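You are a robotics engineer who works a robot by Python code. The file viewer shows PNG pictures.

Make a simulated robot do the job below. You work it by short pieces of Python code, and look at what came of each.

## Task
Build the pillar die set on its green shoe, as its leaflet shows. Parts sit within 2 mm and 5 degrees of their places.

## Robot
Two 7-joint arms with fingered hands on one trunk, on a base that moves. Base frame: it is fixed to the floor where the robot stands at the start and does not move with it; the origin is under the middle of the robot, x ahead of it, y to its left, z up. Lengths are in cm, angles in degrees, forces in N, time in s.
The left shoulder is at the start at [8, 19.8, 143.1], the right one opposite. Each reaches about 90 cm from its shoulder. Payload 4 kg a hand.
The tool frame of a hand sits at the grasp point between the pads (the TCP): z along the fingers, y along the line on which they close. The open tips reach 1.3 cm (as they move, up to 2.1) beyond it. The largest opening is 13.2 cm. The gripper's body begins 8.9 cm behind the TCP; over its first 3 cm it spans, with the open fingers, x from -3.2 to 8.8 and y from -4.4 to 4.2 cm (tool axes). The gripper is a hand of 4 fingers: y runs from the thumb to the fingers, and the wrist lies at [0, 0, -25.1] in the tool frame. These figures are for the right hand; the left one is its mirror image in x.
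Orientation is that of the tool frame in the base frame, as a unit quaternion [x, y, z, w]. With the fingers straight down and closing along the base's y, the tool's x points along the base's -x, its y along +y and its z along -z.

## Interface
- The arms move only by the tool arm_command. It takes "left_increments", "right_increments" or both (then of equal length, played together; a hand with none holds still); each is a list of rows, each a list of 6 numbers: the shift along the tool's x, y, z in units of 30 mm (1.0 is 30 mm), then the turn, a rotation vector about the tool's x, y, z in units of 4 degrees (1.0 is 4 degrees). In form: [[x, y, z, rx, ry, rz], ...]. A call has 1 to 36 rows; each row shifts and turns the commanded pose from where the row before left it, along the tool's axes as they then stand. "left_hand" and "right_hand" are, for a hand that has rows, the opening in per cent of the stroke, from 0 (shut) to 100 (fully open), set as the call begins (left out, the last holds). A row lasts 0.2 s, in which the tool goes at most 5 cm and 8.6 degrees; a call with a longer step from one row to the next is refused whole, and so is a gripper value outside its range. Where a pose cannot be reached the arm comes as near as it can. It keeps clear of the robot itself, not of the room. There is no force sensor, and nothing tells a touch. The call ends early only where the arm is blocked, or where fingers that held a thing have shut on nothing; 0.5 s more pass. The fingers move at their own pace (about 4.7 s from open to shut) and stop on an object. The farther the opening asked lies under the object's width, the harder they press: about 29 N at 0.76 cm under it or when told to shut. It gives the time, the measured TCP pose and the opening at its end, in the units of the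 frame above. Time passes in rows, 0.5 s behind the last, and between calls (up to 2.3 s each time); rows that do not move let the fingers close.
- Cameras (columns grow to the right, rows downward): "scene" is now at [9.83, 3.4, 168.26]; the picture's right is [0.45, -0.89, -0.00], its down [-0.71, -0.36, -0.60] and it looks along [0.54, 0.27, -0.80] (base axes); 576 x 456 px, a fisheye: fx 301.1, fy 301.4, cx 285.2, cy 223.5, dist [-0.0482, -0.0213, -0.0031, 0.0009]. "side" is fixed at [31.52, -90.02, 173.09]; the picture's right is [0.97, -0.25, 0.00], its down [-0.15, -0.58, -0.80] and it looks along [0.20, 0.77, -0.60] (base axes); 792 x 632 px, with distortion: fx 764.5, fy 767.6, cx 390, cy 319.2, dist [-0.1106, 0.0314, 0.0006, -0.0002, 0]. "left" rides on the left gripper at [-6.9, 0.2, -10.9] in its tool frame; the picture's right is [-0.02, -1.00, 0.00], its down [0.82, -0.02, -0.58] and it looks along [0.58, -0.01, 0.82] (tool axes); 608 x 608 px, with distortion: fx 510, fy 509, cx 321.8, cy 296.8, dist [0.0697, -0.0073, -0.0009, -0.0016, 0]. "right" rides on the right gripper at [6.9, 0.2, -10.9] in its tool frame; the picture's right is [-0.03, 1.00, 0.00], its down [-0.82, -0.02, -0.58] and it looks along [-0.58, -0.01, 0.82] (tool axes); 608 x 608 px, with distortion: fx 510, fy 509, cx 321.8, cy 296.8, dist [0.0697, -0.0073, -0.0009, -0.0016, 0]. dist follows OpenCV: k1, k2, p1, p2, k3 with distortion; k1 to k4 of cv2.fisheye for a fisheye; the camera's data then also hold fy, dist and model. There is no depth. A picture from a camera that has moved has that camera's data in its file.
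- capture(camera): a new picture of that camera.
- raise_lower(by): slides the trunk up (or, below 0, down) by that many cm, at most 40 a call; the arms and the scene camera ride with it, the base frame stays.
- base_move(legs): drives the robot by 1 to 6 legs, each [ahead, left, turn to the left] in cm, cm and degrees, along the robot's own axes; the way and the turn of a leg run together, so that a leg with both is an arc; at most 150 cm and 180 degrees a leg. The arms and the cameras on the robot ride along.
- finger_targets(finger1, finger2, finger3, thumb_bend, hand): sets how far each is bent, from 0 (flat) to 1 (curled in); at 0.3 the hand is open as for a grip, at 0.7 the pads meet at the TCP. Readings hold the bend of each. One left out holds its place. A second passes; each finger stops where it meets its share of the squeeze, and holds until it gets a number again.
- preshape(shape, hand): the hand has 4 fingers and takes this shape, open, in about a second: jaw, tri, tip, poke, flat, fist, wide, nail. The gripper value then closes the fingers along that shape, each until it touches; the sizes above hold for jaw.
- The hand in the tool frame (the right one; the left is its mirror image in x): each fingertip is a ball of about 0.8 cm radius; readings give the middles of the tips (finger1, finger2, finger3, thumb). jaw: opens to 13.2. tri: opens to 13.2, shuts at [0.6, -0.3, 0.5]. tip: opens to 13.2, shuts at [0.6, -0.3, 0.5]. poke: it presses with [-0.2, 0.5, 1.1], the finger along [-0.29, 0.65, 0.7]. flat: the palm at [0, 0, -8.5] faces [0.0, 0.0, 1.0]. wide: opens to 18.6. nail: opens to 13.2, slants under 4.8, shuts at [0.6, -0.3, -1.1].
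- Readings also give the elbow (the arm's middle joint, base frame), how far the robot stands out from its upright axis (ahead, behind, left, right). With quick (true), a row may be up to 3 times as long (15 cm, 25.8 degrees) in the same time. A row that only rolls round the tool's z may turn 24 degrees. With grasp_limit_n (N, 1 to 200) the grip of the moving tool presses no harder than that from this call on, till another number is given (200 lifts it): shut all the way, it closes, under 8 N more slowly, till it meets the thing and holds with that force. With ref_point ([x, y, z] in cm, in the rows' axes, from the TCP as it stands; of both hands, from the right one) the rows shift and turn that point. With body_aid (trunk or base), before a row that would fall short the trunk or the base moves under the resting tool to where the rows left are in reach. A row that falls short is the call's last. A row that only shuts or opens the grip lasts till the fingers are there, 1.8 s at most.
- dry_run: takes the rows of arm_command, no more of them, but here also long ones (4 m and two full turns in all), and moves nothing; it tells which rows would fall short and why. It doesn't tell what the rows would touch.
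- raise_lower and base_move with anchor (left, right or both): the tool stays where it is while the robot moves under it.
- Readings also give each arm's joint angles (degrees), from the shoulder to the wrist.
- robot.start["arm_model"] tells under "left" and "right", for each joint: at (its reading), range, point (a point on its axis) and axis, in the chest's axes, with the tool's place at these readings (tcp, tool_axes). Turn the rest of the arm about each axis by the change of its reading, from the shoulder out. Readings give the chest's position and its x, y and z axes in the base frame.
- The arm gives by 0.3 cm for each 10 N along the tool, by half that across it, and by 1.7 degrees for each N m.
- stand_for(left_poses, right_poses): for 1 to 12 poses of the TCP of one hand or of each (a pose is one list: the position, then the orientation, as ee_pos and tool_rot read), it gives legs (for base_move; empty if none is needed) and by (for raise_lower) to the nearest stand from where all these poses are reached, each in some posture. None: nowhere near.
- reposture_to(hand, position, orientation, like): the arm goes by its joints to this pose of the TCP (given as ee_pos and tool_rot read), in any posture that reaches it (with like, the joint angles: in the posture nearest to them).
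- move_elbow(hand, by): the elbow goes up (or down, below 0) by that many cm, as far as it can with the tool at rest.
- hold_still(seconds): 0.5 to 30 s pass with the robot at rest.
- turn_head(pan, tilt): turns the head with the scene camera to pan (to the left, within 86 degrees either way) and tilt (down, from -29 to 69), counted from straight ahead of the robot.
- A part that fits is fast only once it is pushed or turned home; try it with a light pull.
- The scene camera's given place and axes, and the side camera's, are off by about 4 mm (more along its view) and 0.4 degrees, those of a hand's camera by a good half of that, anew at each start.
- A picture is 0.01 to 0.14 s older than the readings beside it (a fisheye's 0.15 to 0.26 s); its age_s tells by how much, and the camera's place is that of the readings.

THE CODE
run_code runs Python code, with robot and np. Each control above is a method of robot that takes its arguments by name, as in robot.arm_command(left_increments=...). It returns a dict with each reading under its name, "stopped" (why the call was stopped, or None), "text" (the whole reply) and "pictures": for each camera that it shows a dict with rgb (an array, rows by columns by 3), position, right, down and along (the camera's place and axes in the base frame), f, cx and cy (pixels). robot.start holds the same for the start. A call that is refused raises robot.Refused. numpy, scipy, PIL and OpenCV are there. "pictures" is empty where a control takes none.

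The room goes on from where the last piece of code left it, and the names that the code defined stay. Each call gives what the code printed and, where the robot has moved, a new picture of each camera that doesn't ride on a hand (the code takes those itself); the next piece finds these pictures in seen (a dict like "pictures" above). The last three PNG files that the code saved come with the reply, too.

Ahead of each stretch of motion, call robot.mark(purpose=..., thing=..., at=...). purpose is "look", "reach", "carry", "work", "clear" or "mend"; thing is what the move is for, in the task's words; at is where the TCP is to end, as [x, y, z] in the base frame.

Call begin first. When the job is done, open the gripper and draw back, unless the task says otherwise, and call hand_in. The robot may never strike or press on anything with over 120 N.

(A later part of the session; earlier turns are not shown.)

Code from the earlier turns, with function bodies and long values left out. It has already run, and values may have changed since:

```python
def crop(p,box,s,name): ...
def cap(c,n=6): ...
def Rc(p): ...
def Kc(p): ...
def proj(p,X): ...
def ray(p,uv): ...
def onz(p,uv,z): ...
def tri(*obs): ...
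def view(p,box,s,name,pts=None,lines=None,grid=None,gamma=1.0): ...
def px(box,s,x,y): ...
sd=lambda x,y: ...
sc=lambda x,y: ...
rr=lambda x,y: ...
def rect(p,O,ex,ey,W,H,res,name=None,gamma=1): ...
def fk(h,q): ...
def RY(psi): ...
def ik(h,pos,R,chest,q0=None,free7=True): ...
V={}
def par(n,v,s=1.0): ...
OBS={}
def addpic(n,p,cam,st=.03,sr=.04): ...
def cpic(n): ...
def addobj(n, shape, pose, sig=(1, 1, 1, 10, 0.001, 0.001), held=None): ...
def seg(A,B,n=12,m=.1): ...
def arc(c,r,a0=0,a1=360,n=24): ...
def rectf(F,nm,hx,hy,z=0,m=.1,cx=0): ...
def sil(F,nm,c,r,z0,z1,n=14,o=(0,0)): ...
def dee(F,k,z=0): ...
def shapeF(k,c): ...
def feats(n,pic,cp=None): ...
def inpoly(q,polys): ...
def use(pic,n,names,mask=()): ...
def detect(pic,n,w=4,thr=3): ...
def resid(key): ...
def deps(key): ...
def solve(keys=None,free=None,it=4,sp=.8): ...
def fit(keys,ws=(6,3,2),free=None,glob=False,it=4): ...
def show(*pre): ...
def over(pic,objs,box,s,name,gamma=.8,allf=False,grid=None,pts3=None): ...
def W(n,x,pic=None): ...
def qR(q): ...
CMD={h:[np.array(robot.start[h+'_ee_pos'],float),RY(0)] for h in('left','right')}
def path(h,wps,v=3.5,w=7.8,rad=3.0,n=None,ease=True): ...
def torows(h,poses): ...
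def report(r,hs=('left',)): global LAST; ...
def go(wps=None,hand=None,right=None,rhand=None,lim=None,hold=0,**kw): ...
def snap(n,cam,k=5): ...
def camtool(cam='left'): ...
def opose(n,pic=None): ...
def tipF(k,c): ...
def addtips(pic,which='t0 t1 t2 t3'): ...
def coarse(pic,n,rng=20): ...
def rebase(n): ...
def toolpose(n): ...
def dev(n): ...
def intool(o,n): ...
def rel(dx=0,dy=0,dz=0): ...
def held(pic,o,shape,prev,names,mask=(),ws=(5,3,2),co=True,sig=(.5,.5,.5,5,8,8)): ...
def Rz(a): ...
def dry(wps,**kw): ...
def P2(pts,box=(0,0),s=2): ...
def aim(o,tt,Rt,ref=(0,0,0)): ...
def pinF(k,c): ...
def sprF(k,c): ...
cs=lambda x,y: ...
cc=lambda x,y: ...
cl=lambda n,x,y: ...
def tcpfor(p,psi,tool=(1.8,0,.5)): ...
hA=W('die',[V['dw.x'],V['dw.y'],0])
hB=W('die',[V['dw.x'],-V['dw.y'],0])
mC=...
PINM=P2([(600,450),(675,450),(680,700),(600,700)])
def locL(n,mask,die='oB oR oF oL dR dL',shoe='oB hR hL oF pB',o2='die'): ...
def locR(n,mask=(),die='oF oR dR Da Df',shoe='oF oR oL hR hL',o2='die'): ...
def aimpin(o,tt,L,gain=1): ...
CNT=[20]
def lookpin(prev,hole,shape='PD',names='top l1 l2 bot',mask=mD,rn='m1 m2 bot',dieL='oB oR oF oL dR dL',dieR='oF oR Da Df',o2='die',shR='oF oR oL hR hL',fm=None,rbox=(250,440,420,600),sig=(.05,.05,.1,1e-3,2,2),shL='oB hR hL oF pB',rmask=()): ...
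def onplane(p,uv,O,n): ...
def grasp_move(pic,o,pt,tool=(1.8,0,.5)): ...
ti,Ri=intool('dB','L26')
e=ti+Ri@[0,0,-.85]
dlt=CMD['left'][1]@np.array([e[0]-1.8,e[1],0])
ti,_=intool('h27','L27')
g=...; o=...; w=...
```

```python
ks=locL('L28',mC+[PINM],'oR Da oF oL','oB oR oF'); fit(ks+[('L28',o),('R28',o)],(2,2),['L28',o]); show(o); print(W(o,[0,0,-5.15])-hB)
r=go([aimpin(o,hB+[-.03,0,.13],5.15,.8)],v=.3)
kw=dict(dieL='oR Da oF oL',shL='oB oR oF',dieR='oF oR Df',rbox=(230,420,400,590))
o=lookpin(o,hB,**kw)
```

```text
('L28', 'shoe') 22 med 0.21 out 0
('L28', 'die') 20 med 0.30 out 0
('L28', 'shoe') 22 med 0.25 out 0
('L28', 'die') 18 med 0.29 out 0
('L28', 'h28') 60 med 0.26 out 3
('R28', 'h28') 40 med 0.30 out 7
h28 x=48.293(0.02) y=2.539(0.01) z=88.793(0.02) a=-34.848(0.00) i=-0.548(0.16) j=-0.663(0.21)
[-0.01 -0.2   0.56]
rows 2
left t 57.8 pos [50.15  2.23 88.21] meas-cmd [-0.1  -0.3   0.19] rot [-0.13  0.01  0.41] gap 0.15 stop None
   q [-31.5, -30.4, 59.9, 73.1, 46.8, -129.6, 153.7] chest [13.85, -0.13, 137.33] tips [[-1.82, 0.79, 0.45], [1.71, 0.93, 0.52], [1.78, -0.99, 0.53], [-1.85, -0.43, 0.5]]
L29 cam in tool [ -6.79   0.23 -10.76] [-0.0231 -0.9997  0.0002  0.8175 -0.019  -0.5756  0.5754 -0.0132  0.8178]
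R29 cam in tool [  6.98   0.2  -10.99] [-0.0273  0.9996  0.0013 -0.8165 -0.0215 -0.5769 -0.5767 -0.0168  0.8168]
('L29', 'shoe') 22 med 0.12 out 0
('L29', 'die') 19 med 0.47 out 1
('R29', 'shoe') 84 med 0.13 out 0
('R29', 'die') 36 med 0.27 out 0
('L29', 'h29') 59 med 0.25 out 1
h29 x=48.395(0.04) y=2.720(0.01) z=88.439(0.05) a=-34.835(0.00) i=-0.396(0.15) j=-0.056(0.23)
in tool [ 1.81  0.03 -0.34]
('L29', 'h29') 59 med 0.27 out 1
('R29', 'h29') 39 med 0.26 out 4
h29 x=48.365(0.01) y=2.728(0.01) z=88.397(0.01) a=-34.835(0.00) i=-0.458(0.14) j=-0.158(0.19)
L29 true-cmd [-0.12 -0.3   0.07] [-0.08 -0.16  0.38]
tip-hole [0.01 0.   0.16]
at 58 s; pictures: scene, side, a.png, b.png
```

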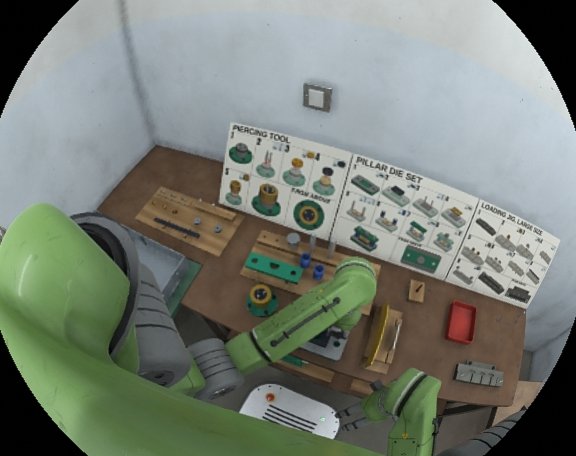

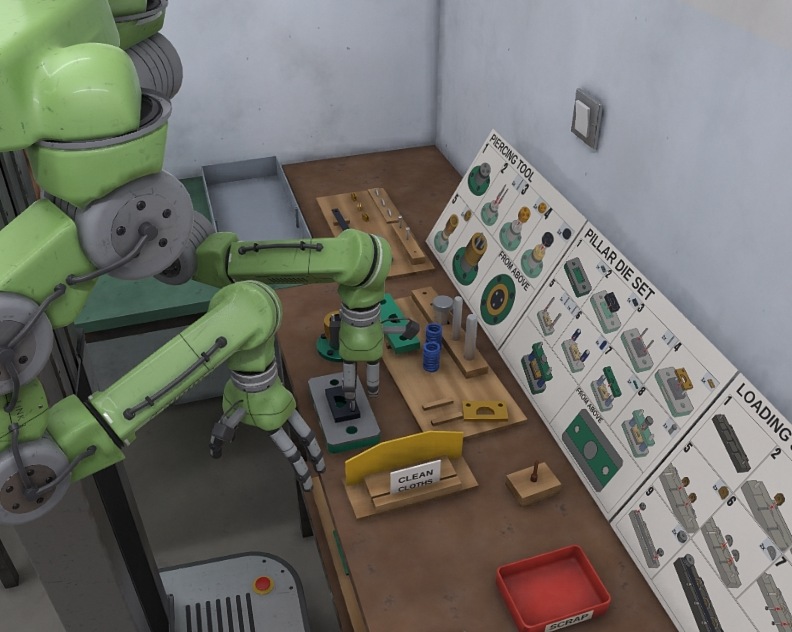

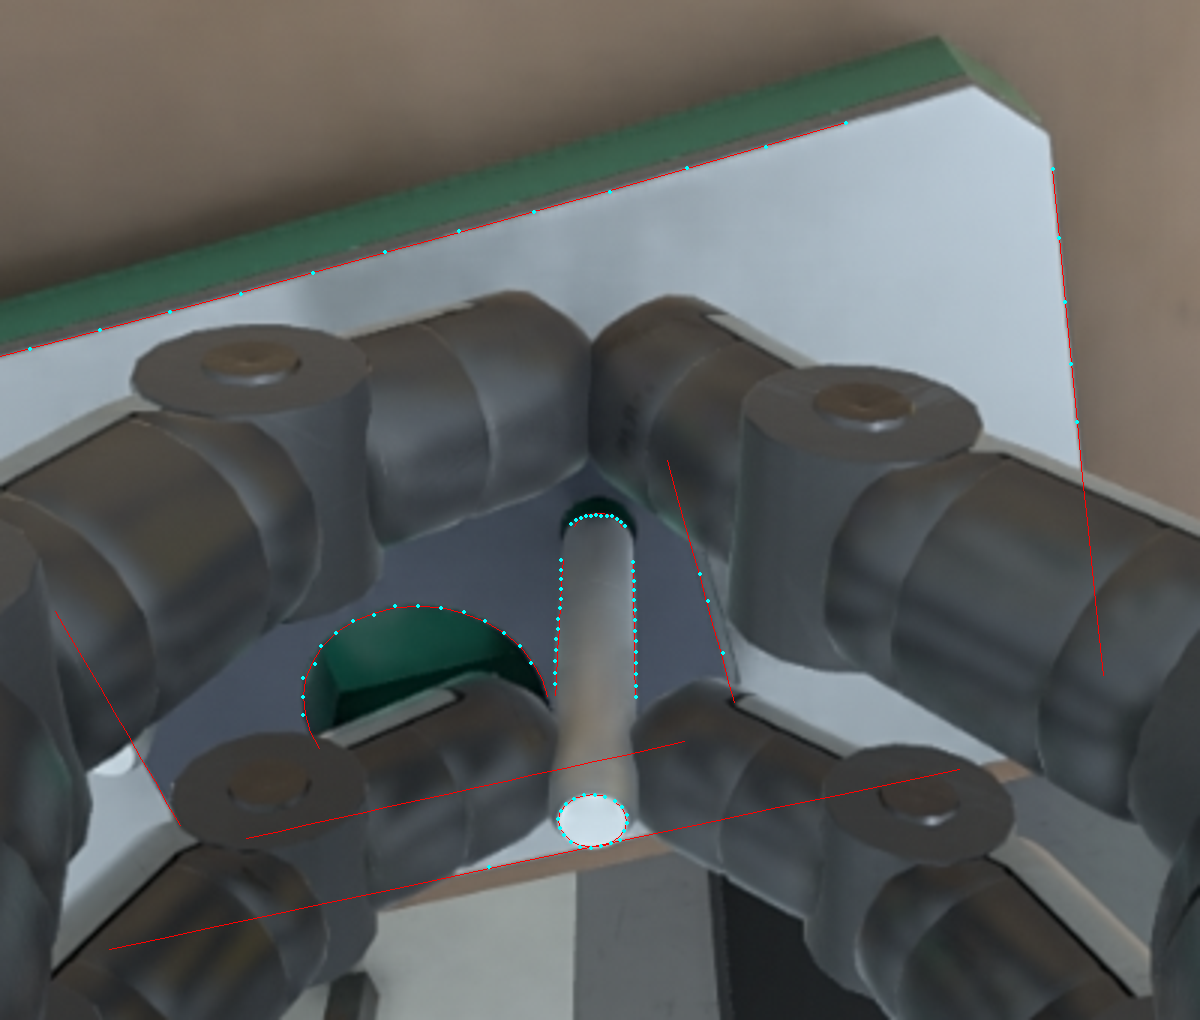

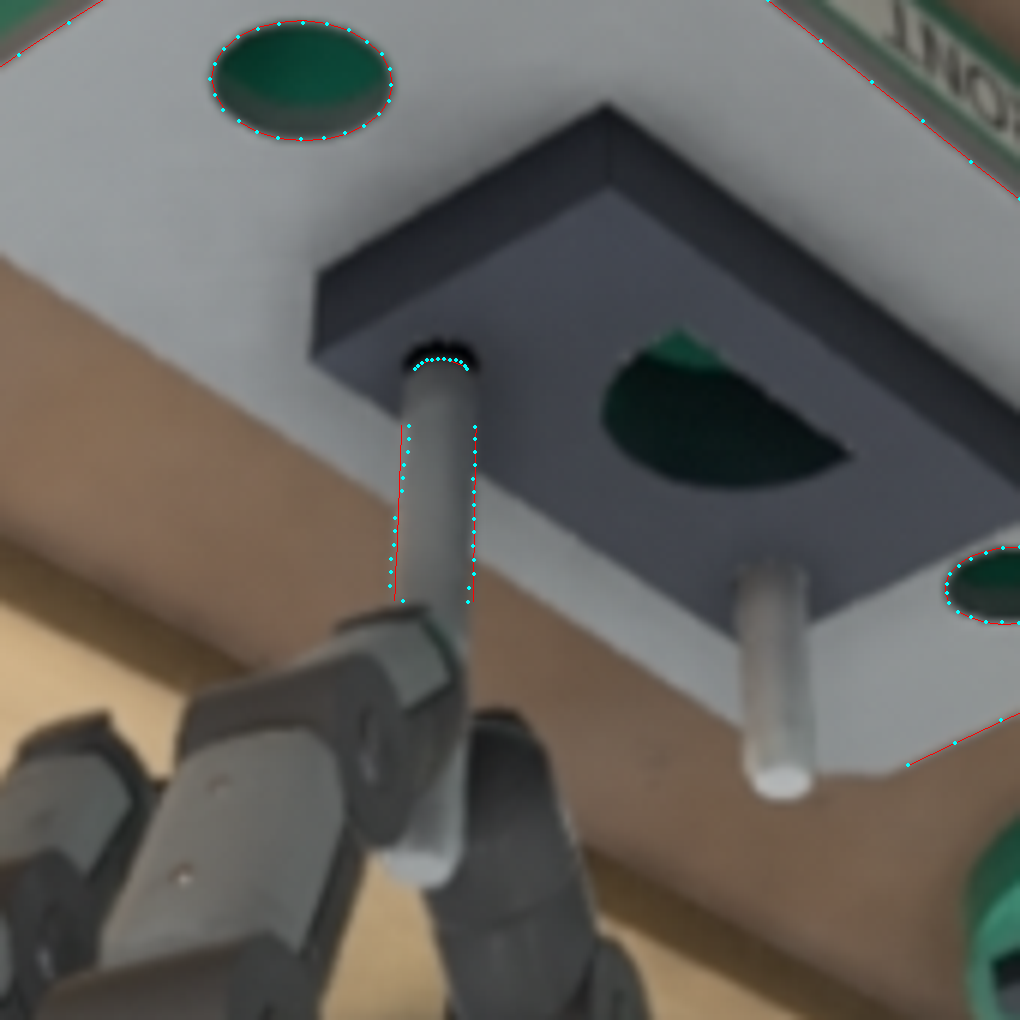

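```python
robot.mark(purpose='work',thing='second dowel',at=list(np.round(CMD['left'][0]+[0,0,-3.3],1)))
r=go([rel(0,0,-3.3)],v=.4)
o=lookpin(o,hB,names='top',rn='top',sig=(.02,.02,.5,1e-3,1e-3,1e-3),**kw)
```

```text
rows 11
left t 60.2 pos [50.    2.41 84.87] meas-cmd [-0.25 -0.12  0.15] rot [-0.04 -0.12  0.41] gap 0.11 stop None
   q [-31.5, -28.3, 54.6, 71.8, 42.4, -122.5, 149.2] chest [13.81, -0.14, 137.34] tips [[-1.82, 0.79, 0.45], [1.71, 0.93, 0.52], [1.78, -0.99, 0.53], [-1.85, -0.43, 0.5]]
L30 cam in tool [ -7.05   0.04 -10.67] [-0.0222 -0.9998 -0.0027  0.8139 -0.0165 -0.5807  0.5805 -0.0151  0.8141]
R30 cam in tool [  6.96   0.19 -11.  ] [-0.0273  0.9996  0.0006 -0.8174 -0.0219 -0.5756 -0.5754 -0.0162  0.8177]
('L30', 'shoe') 19 med 0.22 out 0
('L30', 'die') 14 med 0.20 out 0
('R30', 'shoe') 84 med 0.14 out 0
('R30', 'die') 35 med 0.37 out 2
('L30', 'h30') 20 med 0.20 out 0
h30 x=48.318(0.02) y=2.779(0.01) z=85.255(0.03) a=-34.900(0.00) i=-0.377(0.00) j=0.124(0.00)
in tool [ 1.84  0.03 -0.49]
('L30', 'h30') 20 med 0.17 out 0
('R30', 'h30') 13 med 1.20 out 7
h30 x=48.338(0.01) y=2.776(0.01) z=85.285(0.02) a=-34.900(0.00) i=-0.377(0.00) j=0.124(0.00)
L30 true-cmd [-0.17 -0.24  0.02] [0.   0.12 0.31]
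tip-hole [-0.04  0.06 -2.95]
at 60 s; pictures: scene, side, a.png, b.png
```

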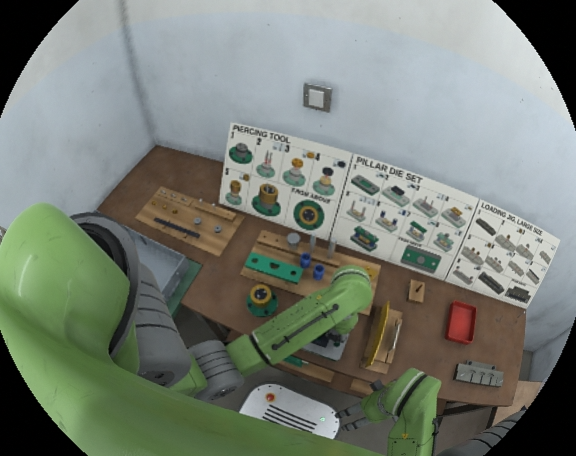

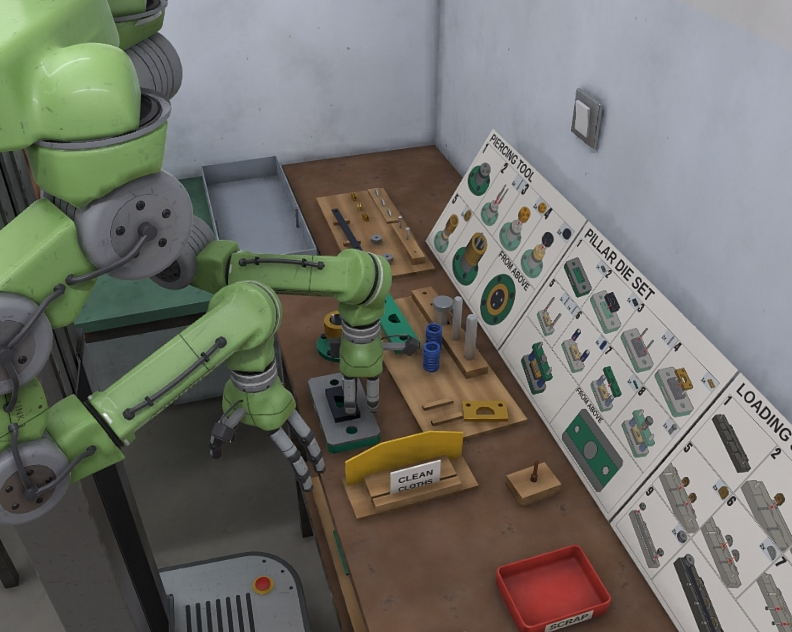

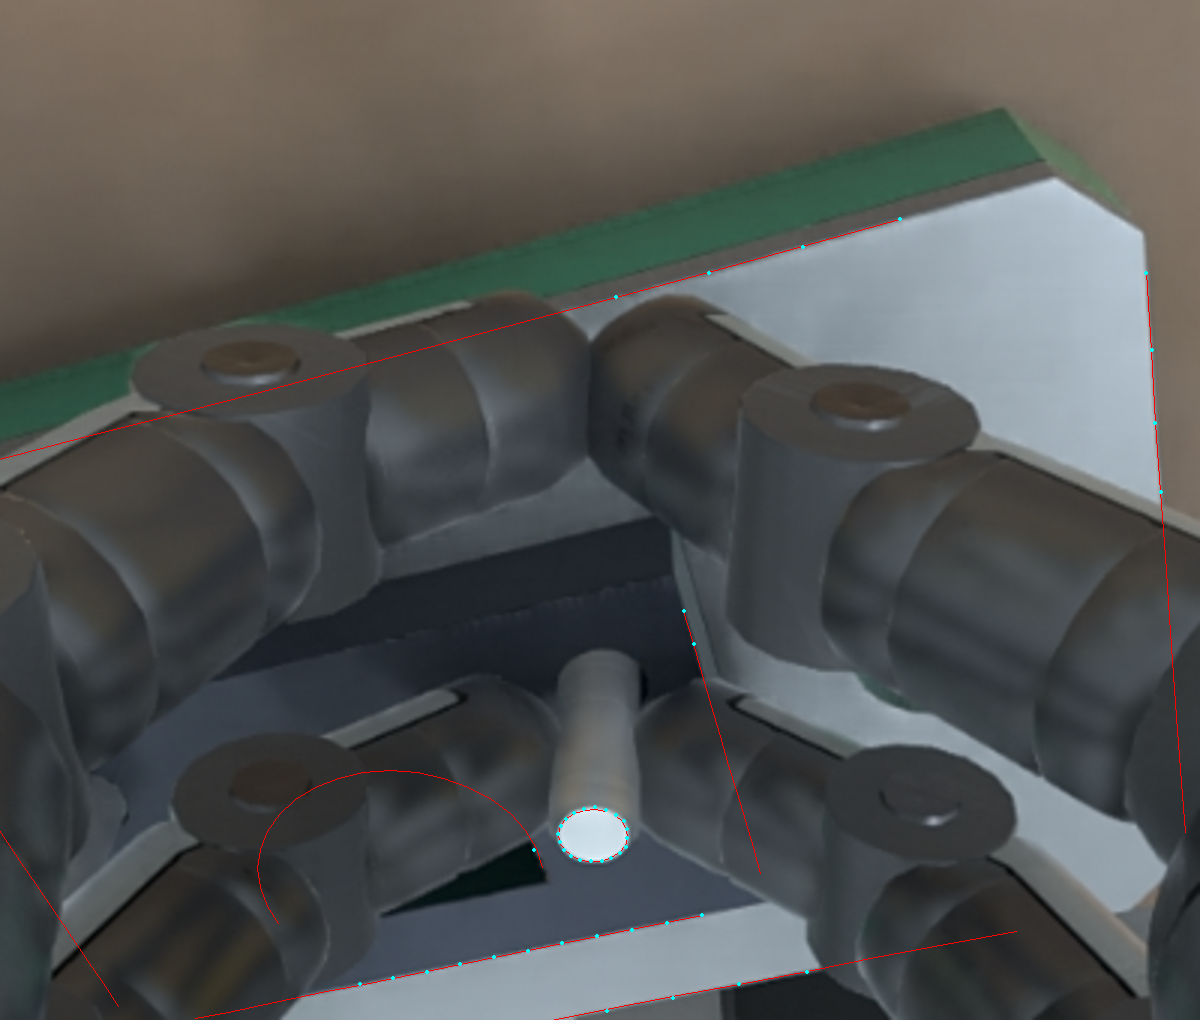

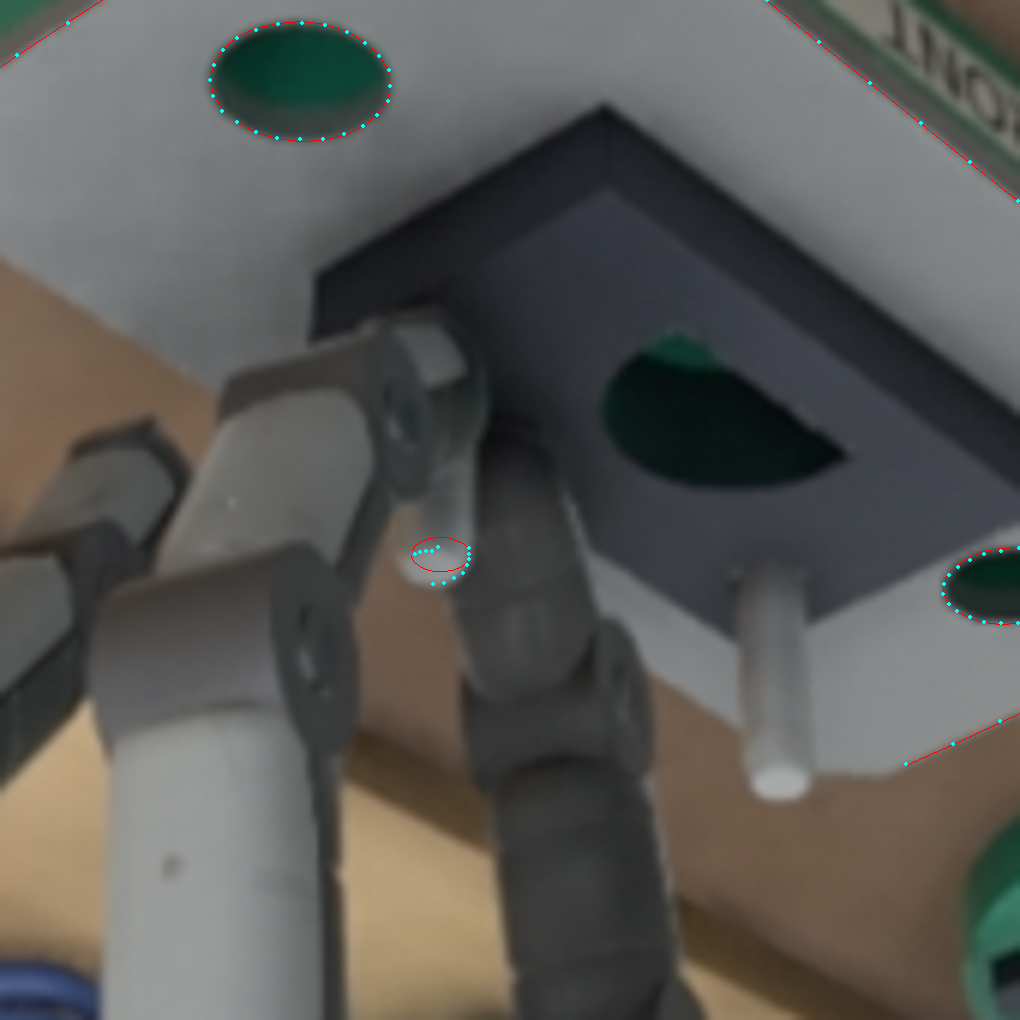

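```python
robot.mark(purpose='clear',thing='second dowel',at=list(np.round(CMD['left'][0]+[0,0,4],1)))
r=robot.preshape(shape='nail',hand='left'); report(r)
st=W('st0',[0,0,0]); ps=V['st0.a']-90; print(st,ps)
robot.mark(purpose='reach',thing='stripper plate',at=list(np.round(st,1)))
w=[rel(0,0,4.5),(st+[0,0,6.5],ps),(st+[.15,.1,3.5],ps)]
if dry(w,v=2.8):
    r=go(w,v=2.8,hand=38)
    L31=snap('L31','left'); R31=snap('R31','right'); S31=snap('S31','side',8); over('L31',['st0'],(0,0,608,608),2,'a.png'); view(S31,(440,350,540,440),10,'b.png',gamma=.7)
    locR('R31',die='oF oR Df Da'); addobj('dwR','PD',[hB[0],hB[1],85.39,0],sig=(.02,.02,.3,1e-3,1,1)); use('R31','dwR','top'); fit([('R31','dwR')],(2,1.5),['dwR']); show('dwR'); over('R31',['dwL','dwR'],(230,420,400,590),6,'c.png')
```

```text
left t 61.1 pos [50.13  2.38 84.66] meas-cmd [-0.12 -0.15 -0.06] rot [0.11 0.09 0.18] gap 12.28 stop None
   q [-31.7, -28.2, 54.6, 71.7, 42.2, -122.6, 149.3] chest [13.86, -0.14, 137.32] tips [[-1.8, 7.21, 0.57], [1.76, 7.26, 0.53], [1.84, -7.29, 0.59], [-1.81, -7.1, 0.68]]
[70.83 -1.27 81.53] -14.778566764842864
rows 12
left t 65.0 pos [70.84 -1.32 85.01] meas-cmd [-0.14 -0.15 -0.02] rot [-0.11  0.01  0.3 ] gap 5.03 stop None
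   q [-23.1, 25.8, 27.0, 34.9, 33.7, -106.0, 132.3] chest [13.98, -0.09, 137.49] tips [[-1.85, 3.32, -0.92], [1.77, 3.18, -1.03], [1.79, -3.36, -0.98], [-1.83, -3.32, -0.93]]
L31 cam in tool [ -6.95   0.15 -10.88] [-0.0253 -0.9997 -0.0002  0.8153 -0.0205 -0.5787  0.5785 -0.0148  0.8156]
R31 cam in tool [  7.1    0.13 -11.06] [-0.0265  0.9996  0.0019 -0.8159 -0.0205 -0.5778 -0.5776 -0.0168  0.8162]
('R31', 'shoe') 84 med 0.10 out 0
('R31', 'die') 56 med 0.27 out 1
('R31', 'dwR') 20 med 0.14 out 0
dwR x=48.363(0.02) y=2.687(0.02) z=85.405(0.02) a=0.000(0.00) i=0.121(0.97) j=-0.090(0.97)
at 65 s; pictures: scene, side, a.png, b.png, c.png
```

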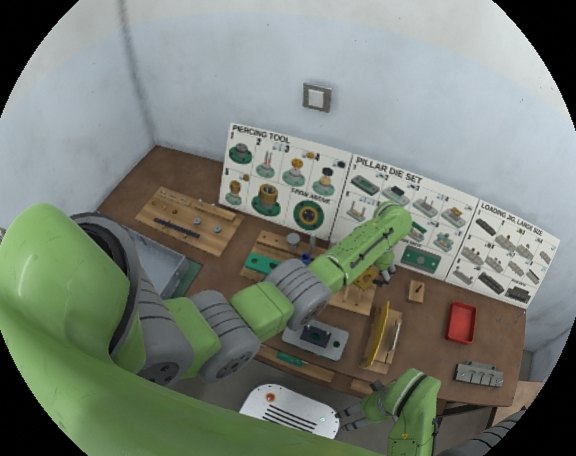

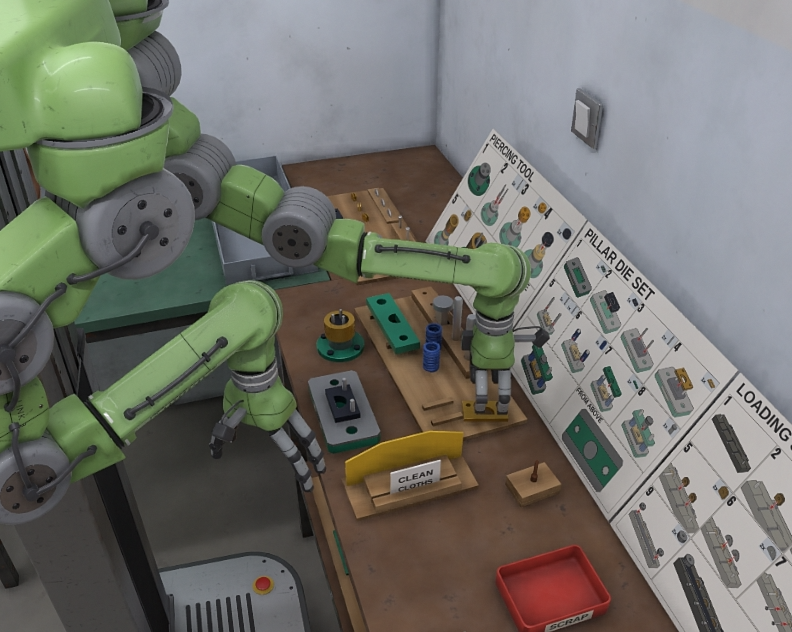

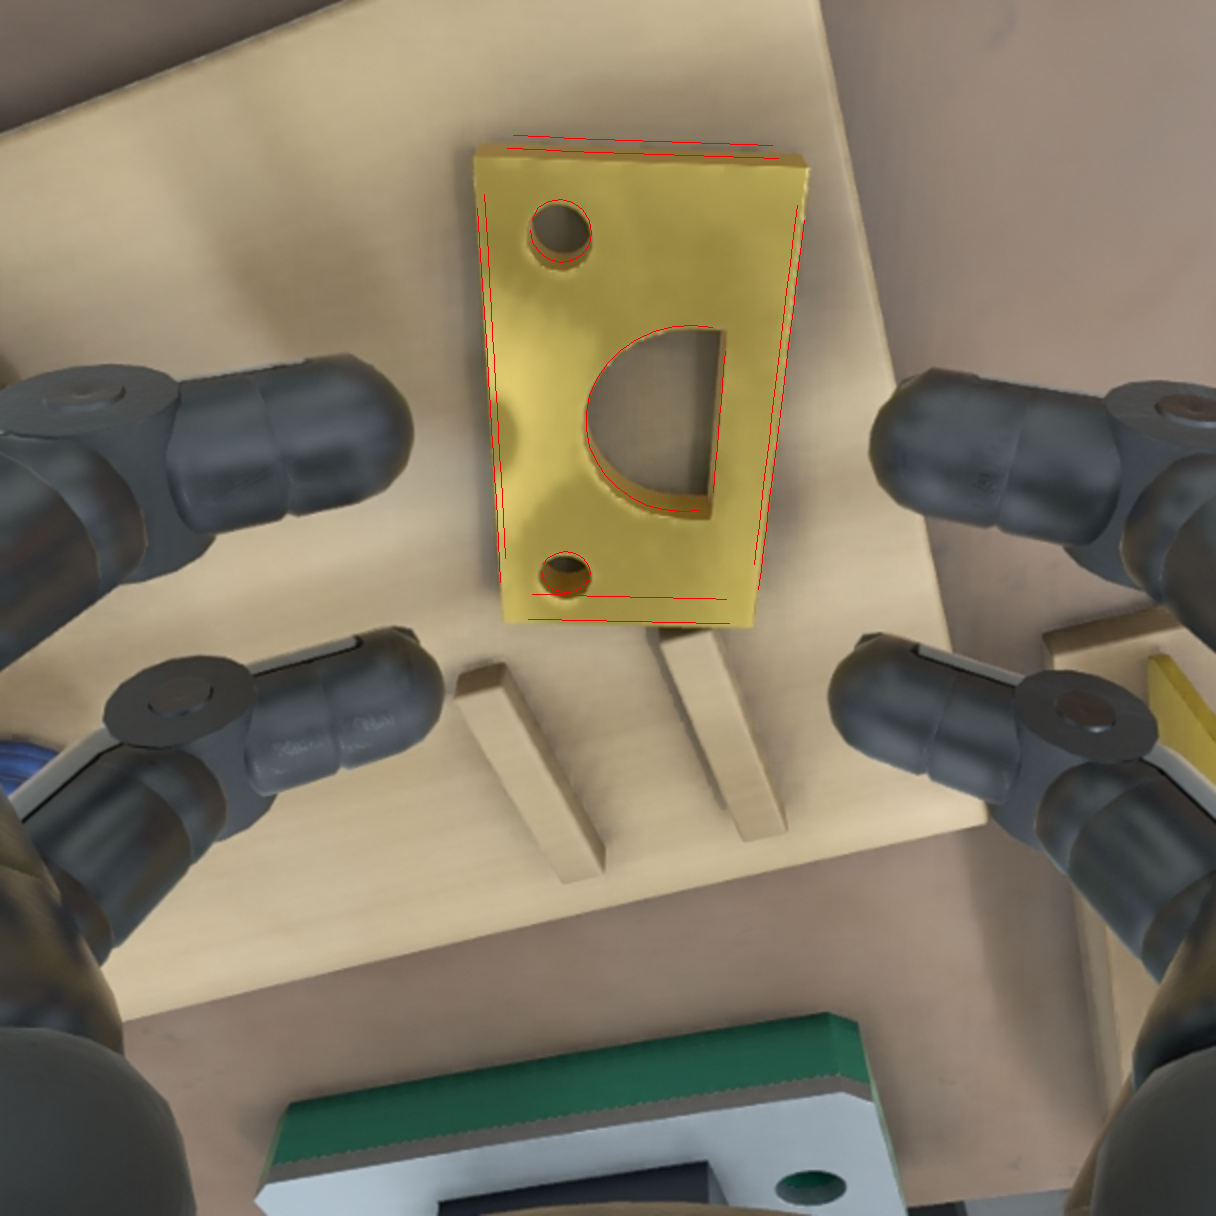

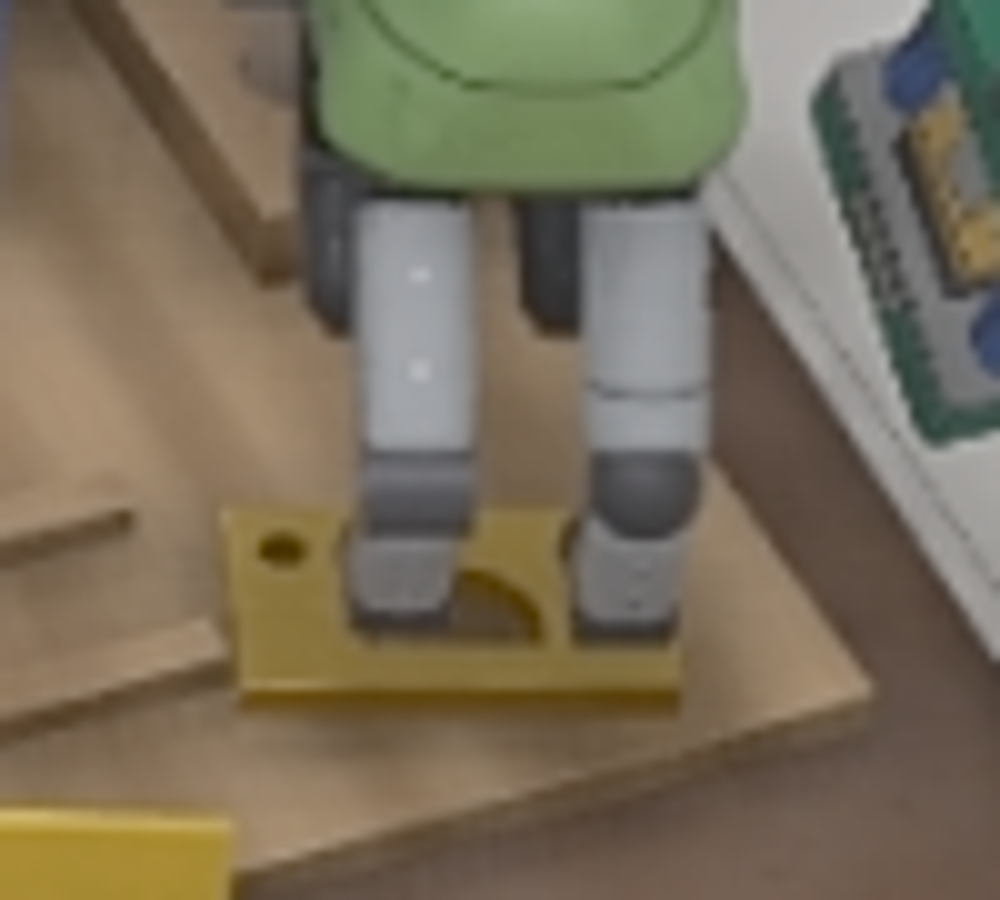

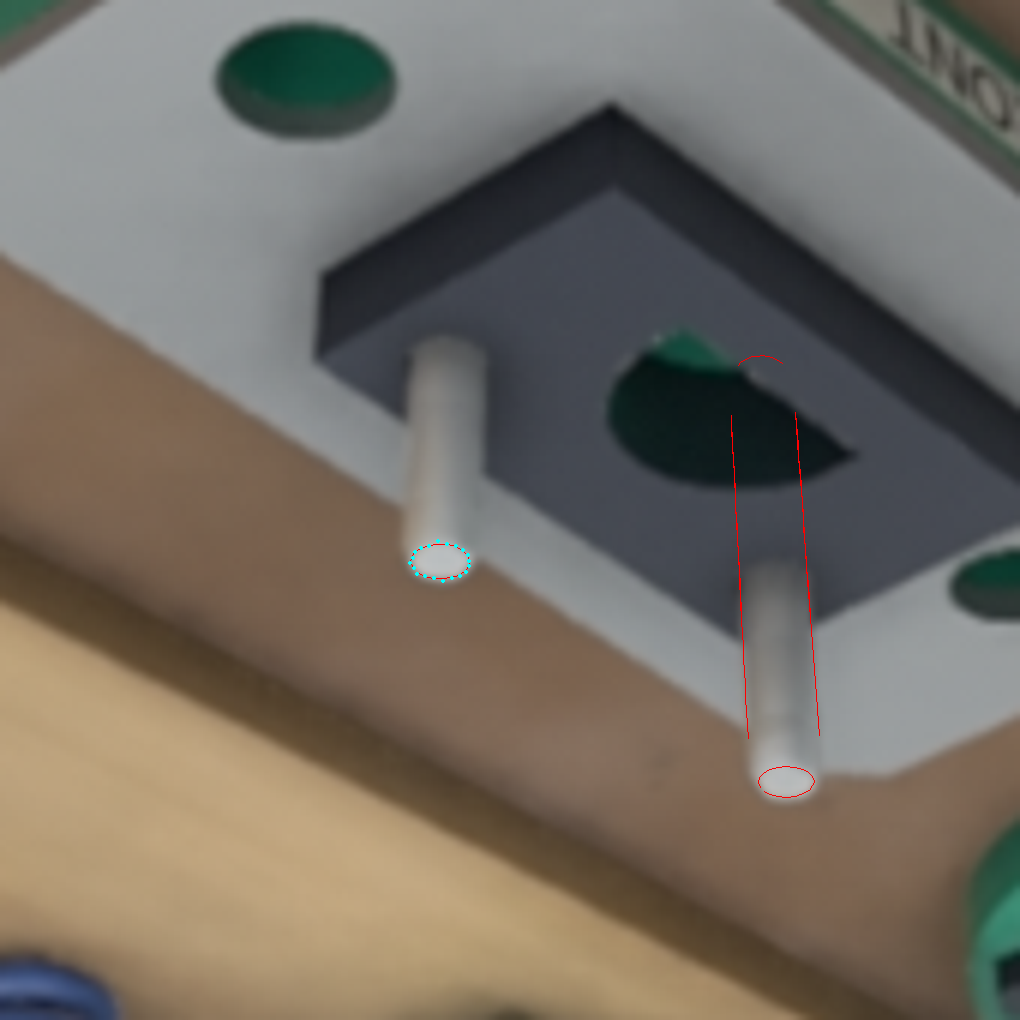

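```python
use('L31','st0','oF oB oL oR dL dR Da Df'); use('L31','shoe','oB hR'); coarse('L31','st0',8); solve([('L31','st0')],['L31'])
fit([('L31','st0'),('L31','shoe')],(4,2),['L31'])
ks=[k for k in OBS if k[1]=='st0' and k[0] in('L31','R0','R1','S0','L2')]+[('L31','shoe')]; fit(ks,(2,),['st0','ST','L31']); show('st0','ST'); dev('L31')
t,R=toolpose('L31')
for uv in [(412,629),(868,635)]:
    print([ (R.T@(onplane(cpic('L31'),[px((0,0),2,*uv)],t+R[:,0]*x,R[:,0])[0]-t)) for x in (1.05,1.2)])
view(L31,(150,160,500,380),3.6,'a.png',gamma=.6)
```

```text
shift L31 st0 [-1  3]
('L31', 'st0') 111 med 0.45 out 15
('L31', 'shoe') 40 med 0.18 out 0
('S0', 'st0') 81 med 0.22 out 3
('R0', 'st0') 122 med 0.24 out 2
('R1', 'st0') 114 med 0.20 out 1
('L2', 'st0') 26 med 0.15 out 0
('L31', 'st0') 111 med 0.17 out 3
('L31', 'shoe') 40 med 0.17 out 0
st0 x=70.812(0.01) y=-1.267(0.01) z=81.546(0.01) a=75.261(0.08) i=0.000(0.00) j=0.000(0.00)
ST hx=2.201(0.00) hy=3.813(0.01) h=0.756(0.04) rd=0.435(0.00) Dr=1.588(0.01) Dx=-0.812(0.02) Df=-1.301(0.01)
L31 true-cmd [-0.06 -0.22 -0.07] [0.03 0.03 0.31]
[array([ 1.05,  2.87, -0.56]), array([ 1.2 ,  2.92, -0.37])]
[array([ 1.05, -2.94, -0.52]), array([ 1.2 , -3.  , -0.32])]
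at 65 s; pictures: a.png
```

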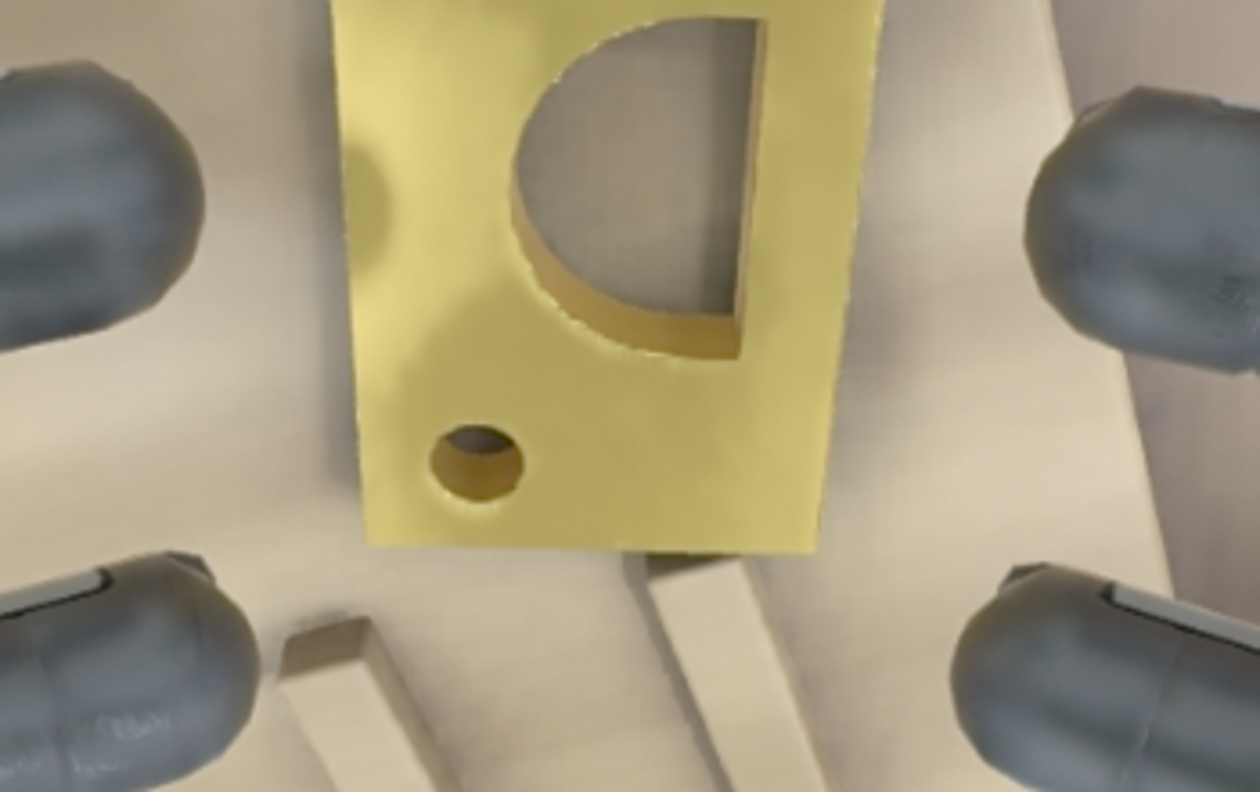

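```python
t,R=toolpose('L31'); Rt=RY(V['st0.a']-90); M=Rt@R.T
st=W('st0',[0,0,0]); tgt=st+[0,0,-.76-.2]
r=go([(CMD['left'][0]+tgt-t+[0,0,1],M@CMD['left'][1]),(CMD['left'][0]+tgt-t,M@CMD['left'][1])],v=1.0,rad=0)
L32=snap('L32','left'); S32=snap('S32','side',8)
use('L32','st0','oF oB oL oR dL dR Da Df'); coarse('L32','st0',12); solve([('L32','st0')],['L32']); fit([('L32','st0')],(4,2),['L32']); dev('L32'); print(intool('st0','L32')[0])
over('L32',['st0'],(0,0,608,608),2,'a.png')
```

```text
rows 7
left t 66.9 pos [70.82 -1.29 80.96] meas-cmd [-0.05 -0.24  0.3 ] rot [ 0.01 -0.08 -0.02] gap 5.0 stop None
   q [-23.1, 31.0, 18.3, 30.6, 28.9, -95.6, 127.0] chest [13.87, -0.03, 137.46] tips [[-1.85, 3.32, -0.92], [1.77, 3.18, -1.03], [1.8, -3.35, -0.96], [-1.83, -3.32, -0.93]]
L32 cam in tool [ -6.82   0.28 -10.88] [-0.0251 -0.9997 -0.0009  0.8153 -0.02   -0.5787  0.5785 -0.0152  0.8156]
shift L32 st0 [-3  6]
('L32', 'st0') 113 med 0.23 out 4
L32 true-cmd [-0.05 -0.23  0.14] [ 0.05 -0.05  0.07]
[ 0.01  0.01 -0.75]
at 67 s; pictures: scene, side, a.png
```

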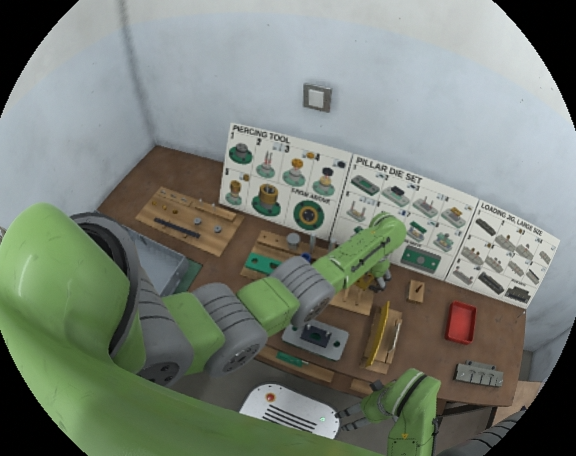

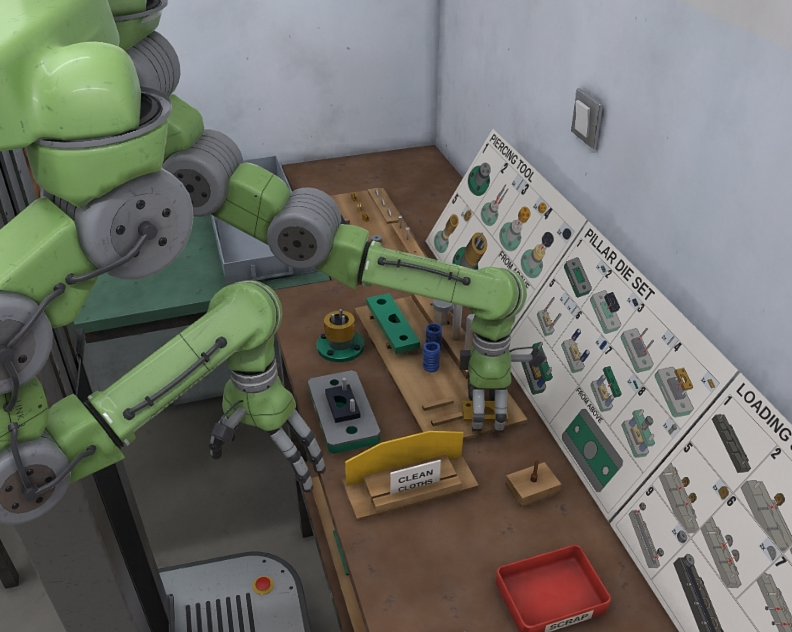

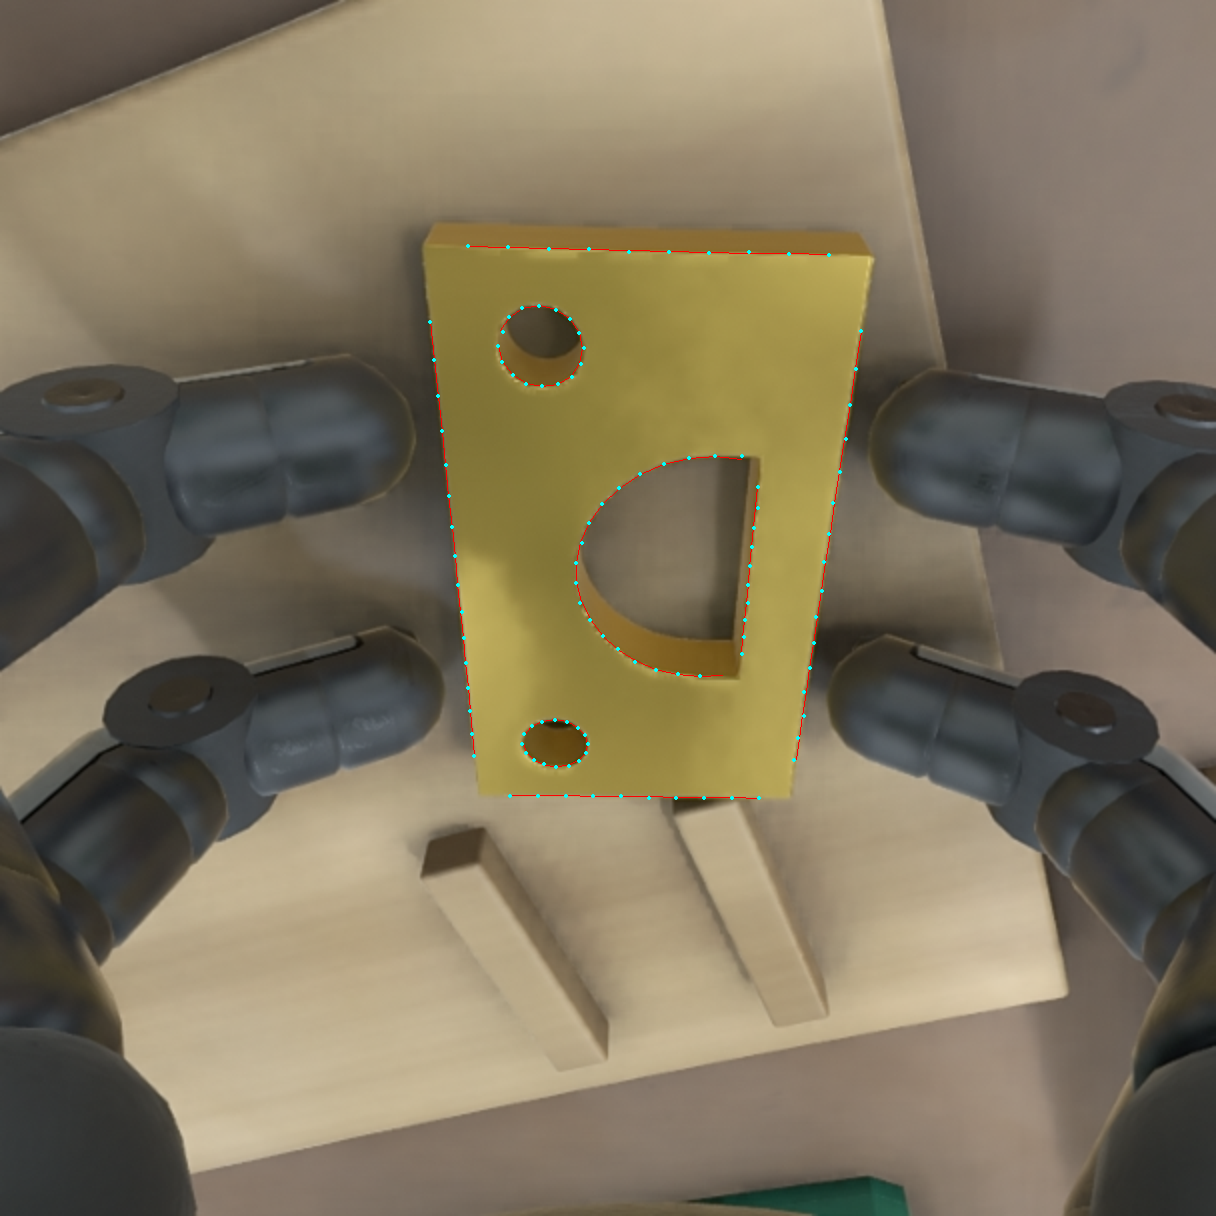

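```python
r=go([rel(0,0,-.15)],hand=0,lim=12,hold=3)
L33=snap('L33','left'); SF='oF oB oL oR dL dR Da Df bR'
held('L33','h33','ST','st0',SF); over('L33',['h33'],(0,0,608,608),2,'a.png')
```

```text
rows 4
left t 68.1 pos [70.84 -1.21 80.65] meas-cmd [-0.03 -0.16  0.14] rot [-0.1  -0.07 -0.02] gap 3.99 stop None
   q [-23.0, 31.3, 17.8, 30.3, 28.7, -95.0, 126.7] chest [13.93, -0.08, 137.38] tips [[-1.81, 2.81, -1.25], [1.78, 2.74, -1.18], [1.75, -2.75, -1.25], [-1.84, -2.68, -1.05]]
L33 cam in tool [ -6.93   0.16 -10.82] [-0.0272 -0.9996 -0.0001  0.8154 -0.0221 -0.5785  0.5783 -0.0158  0.8157]
shift L33 h33 [-5  1]
('L33', 'h33') 119 med 0.23 out 9
h33 x=70.834(0.01) y=-1.166(0.00) z=81.581(0.01) a=76.065(0.08) i=-0.005(0.29) j=-0.108(0.16)
in tool [ 0.03  0.07 -1.02]
at 68 s; pictures: scene, side, a.png
```

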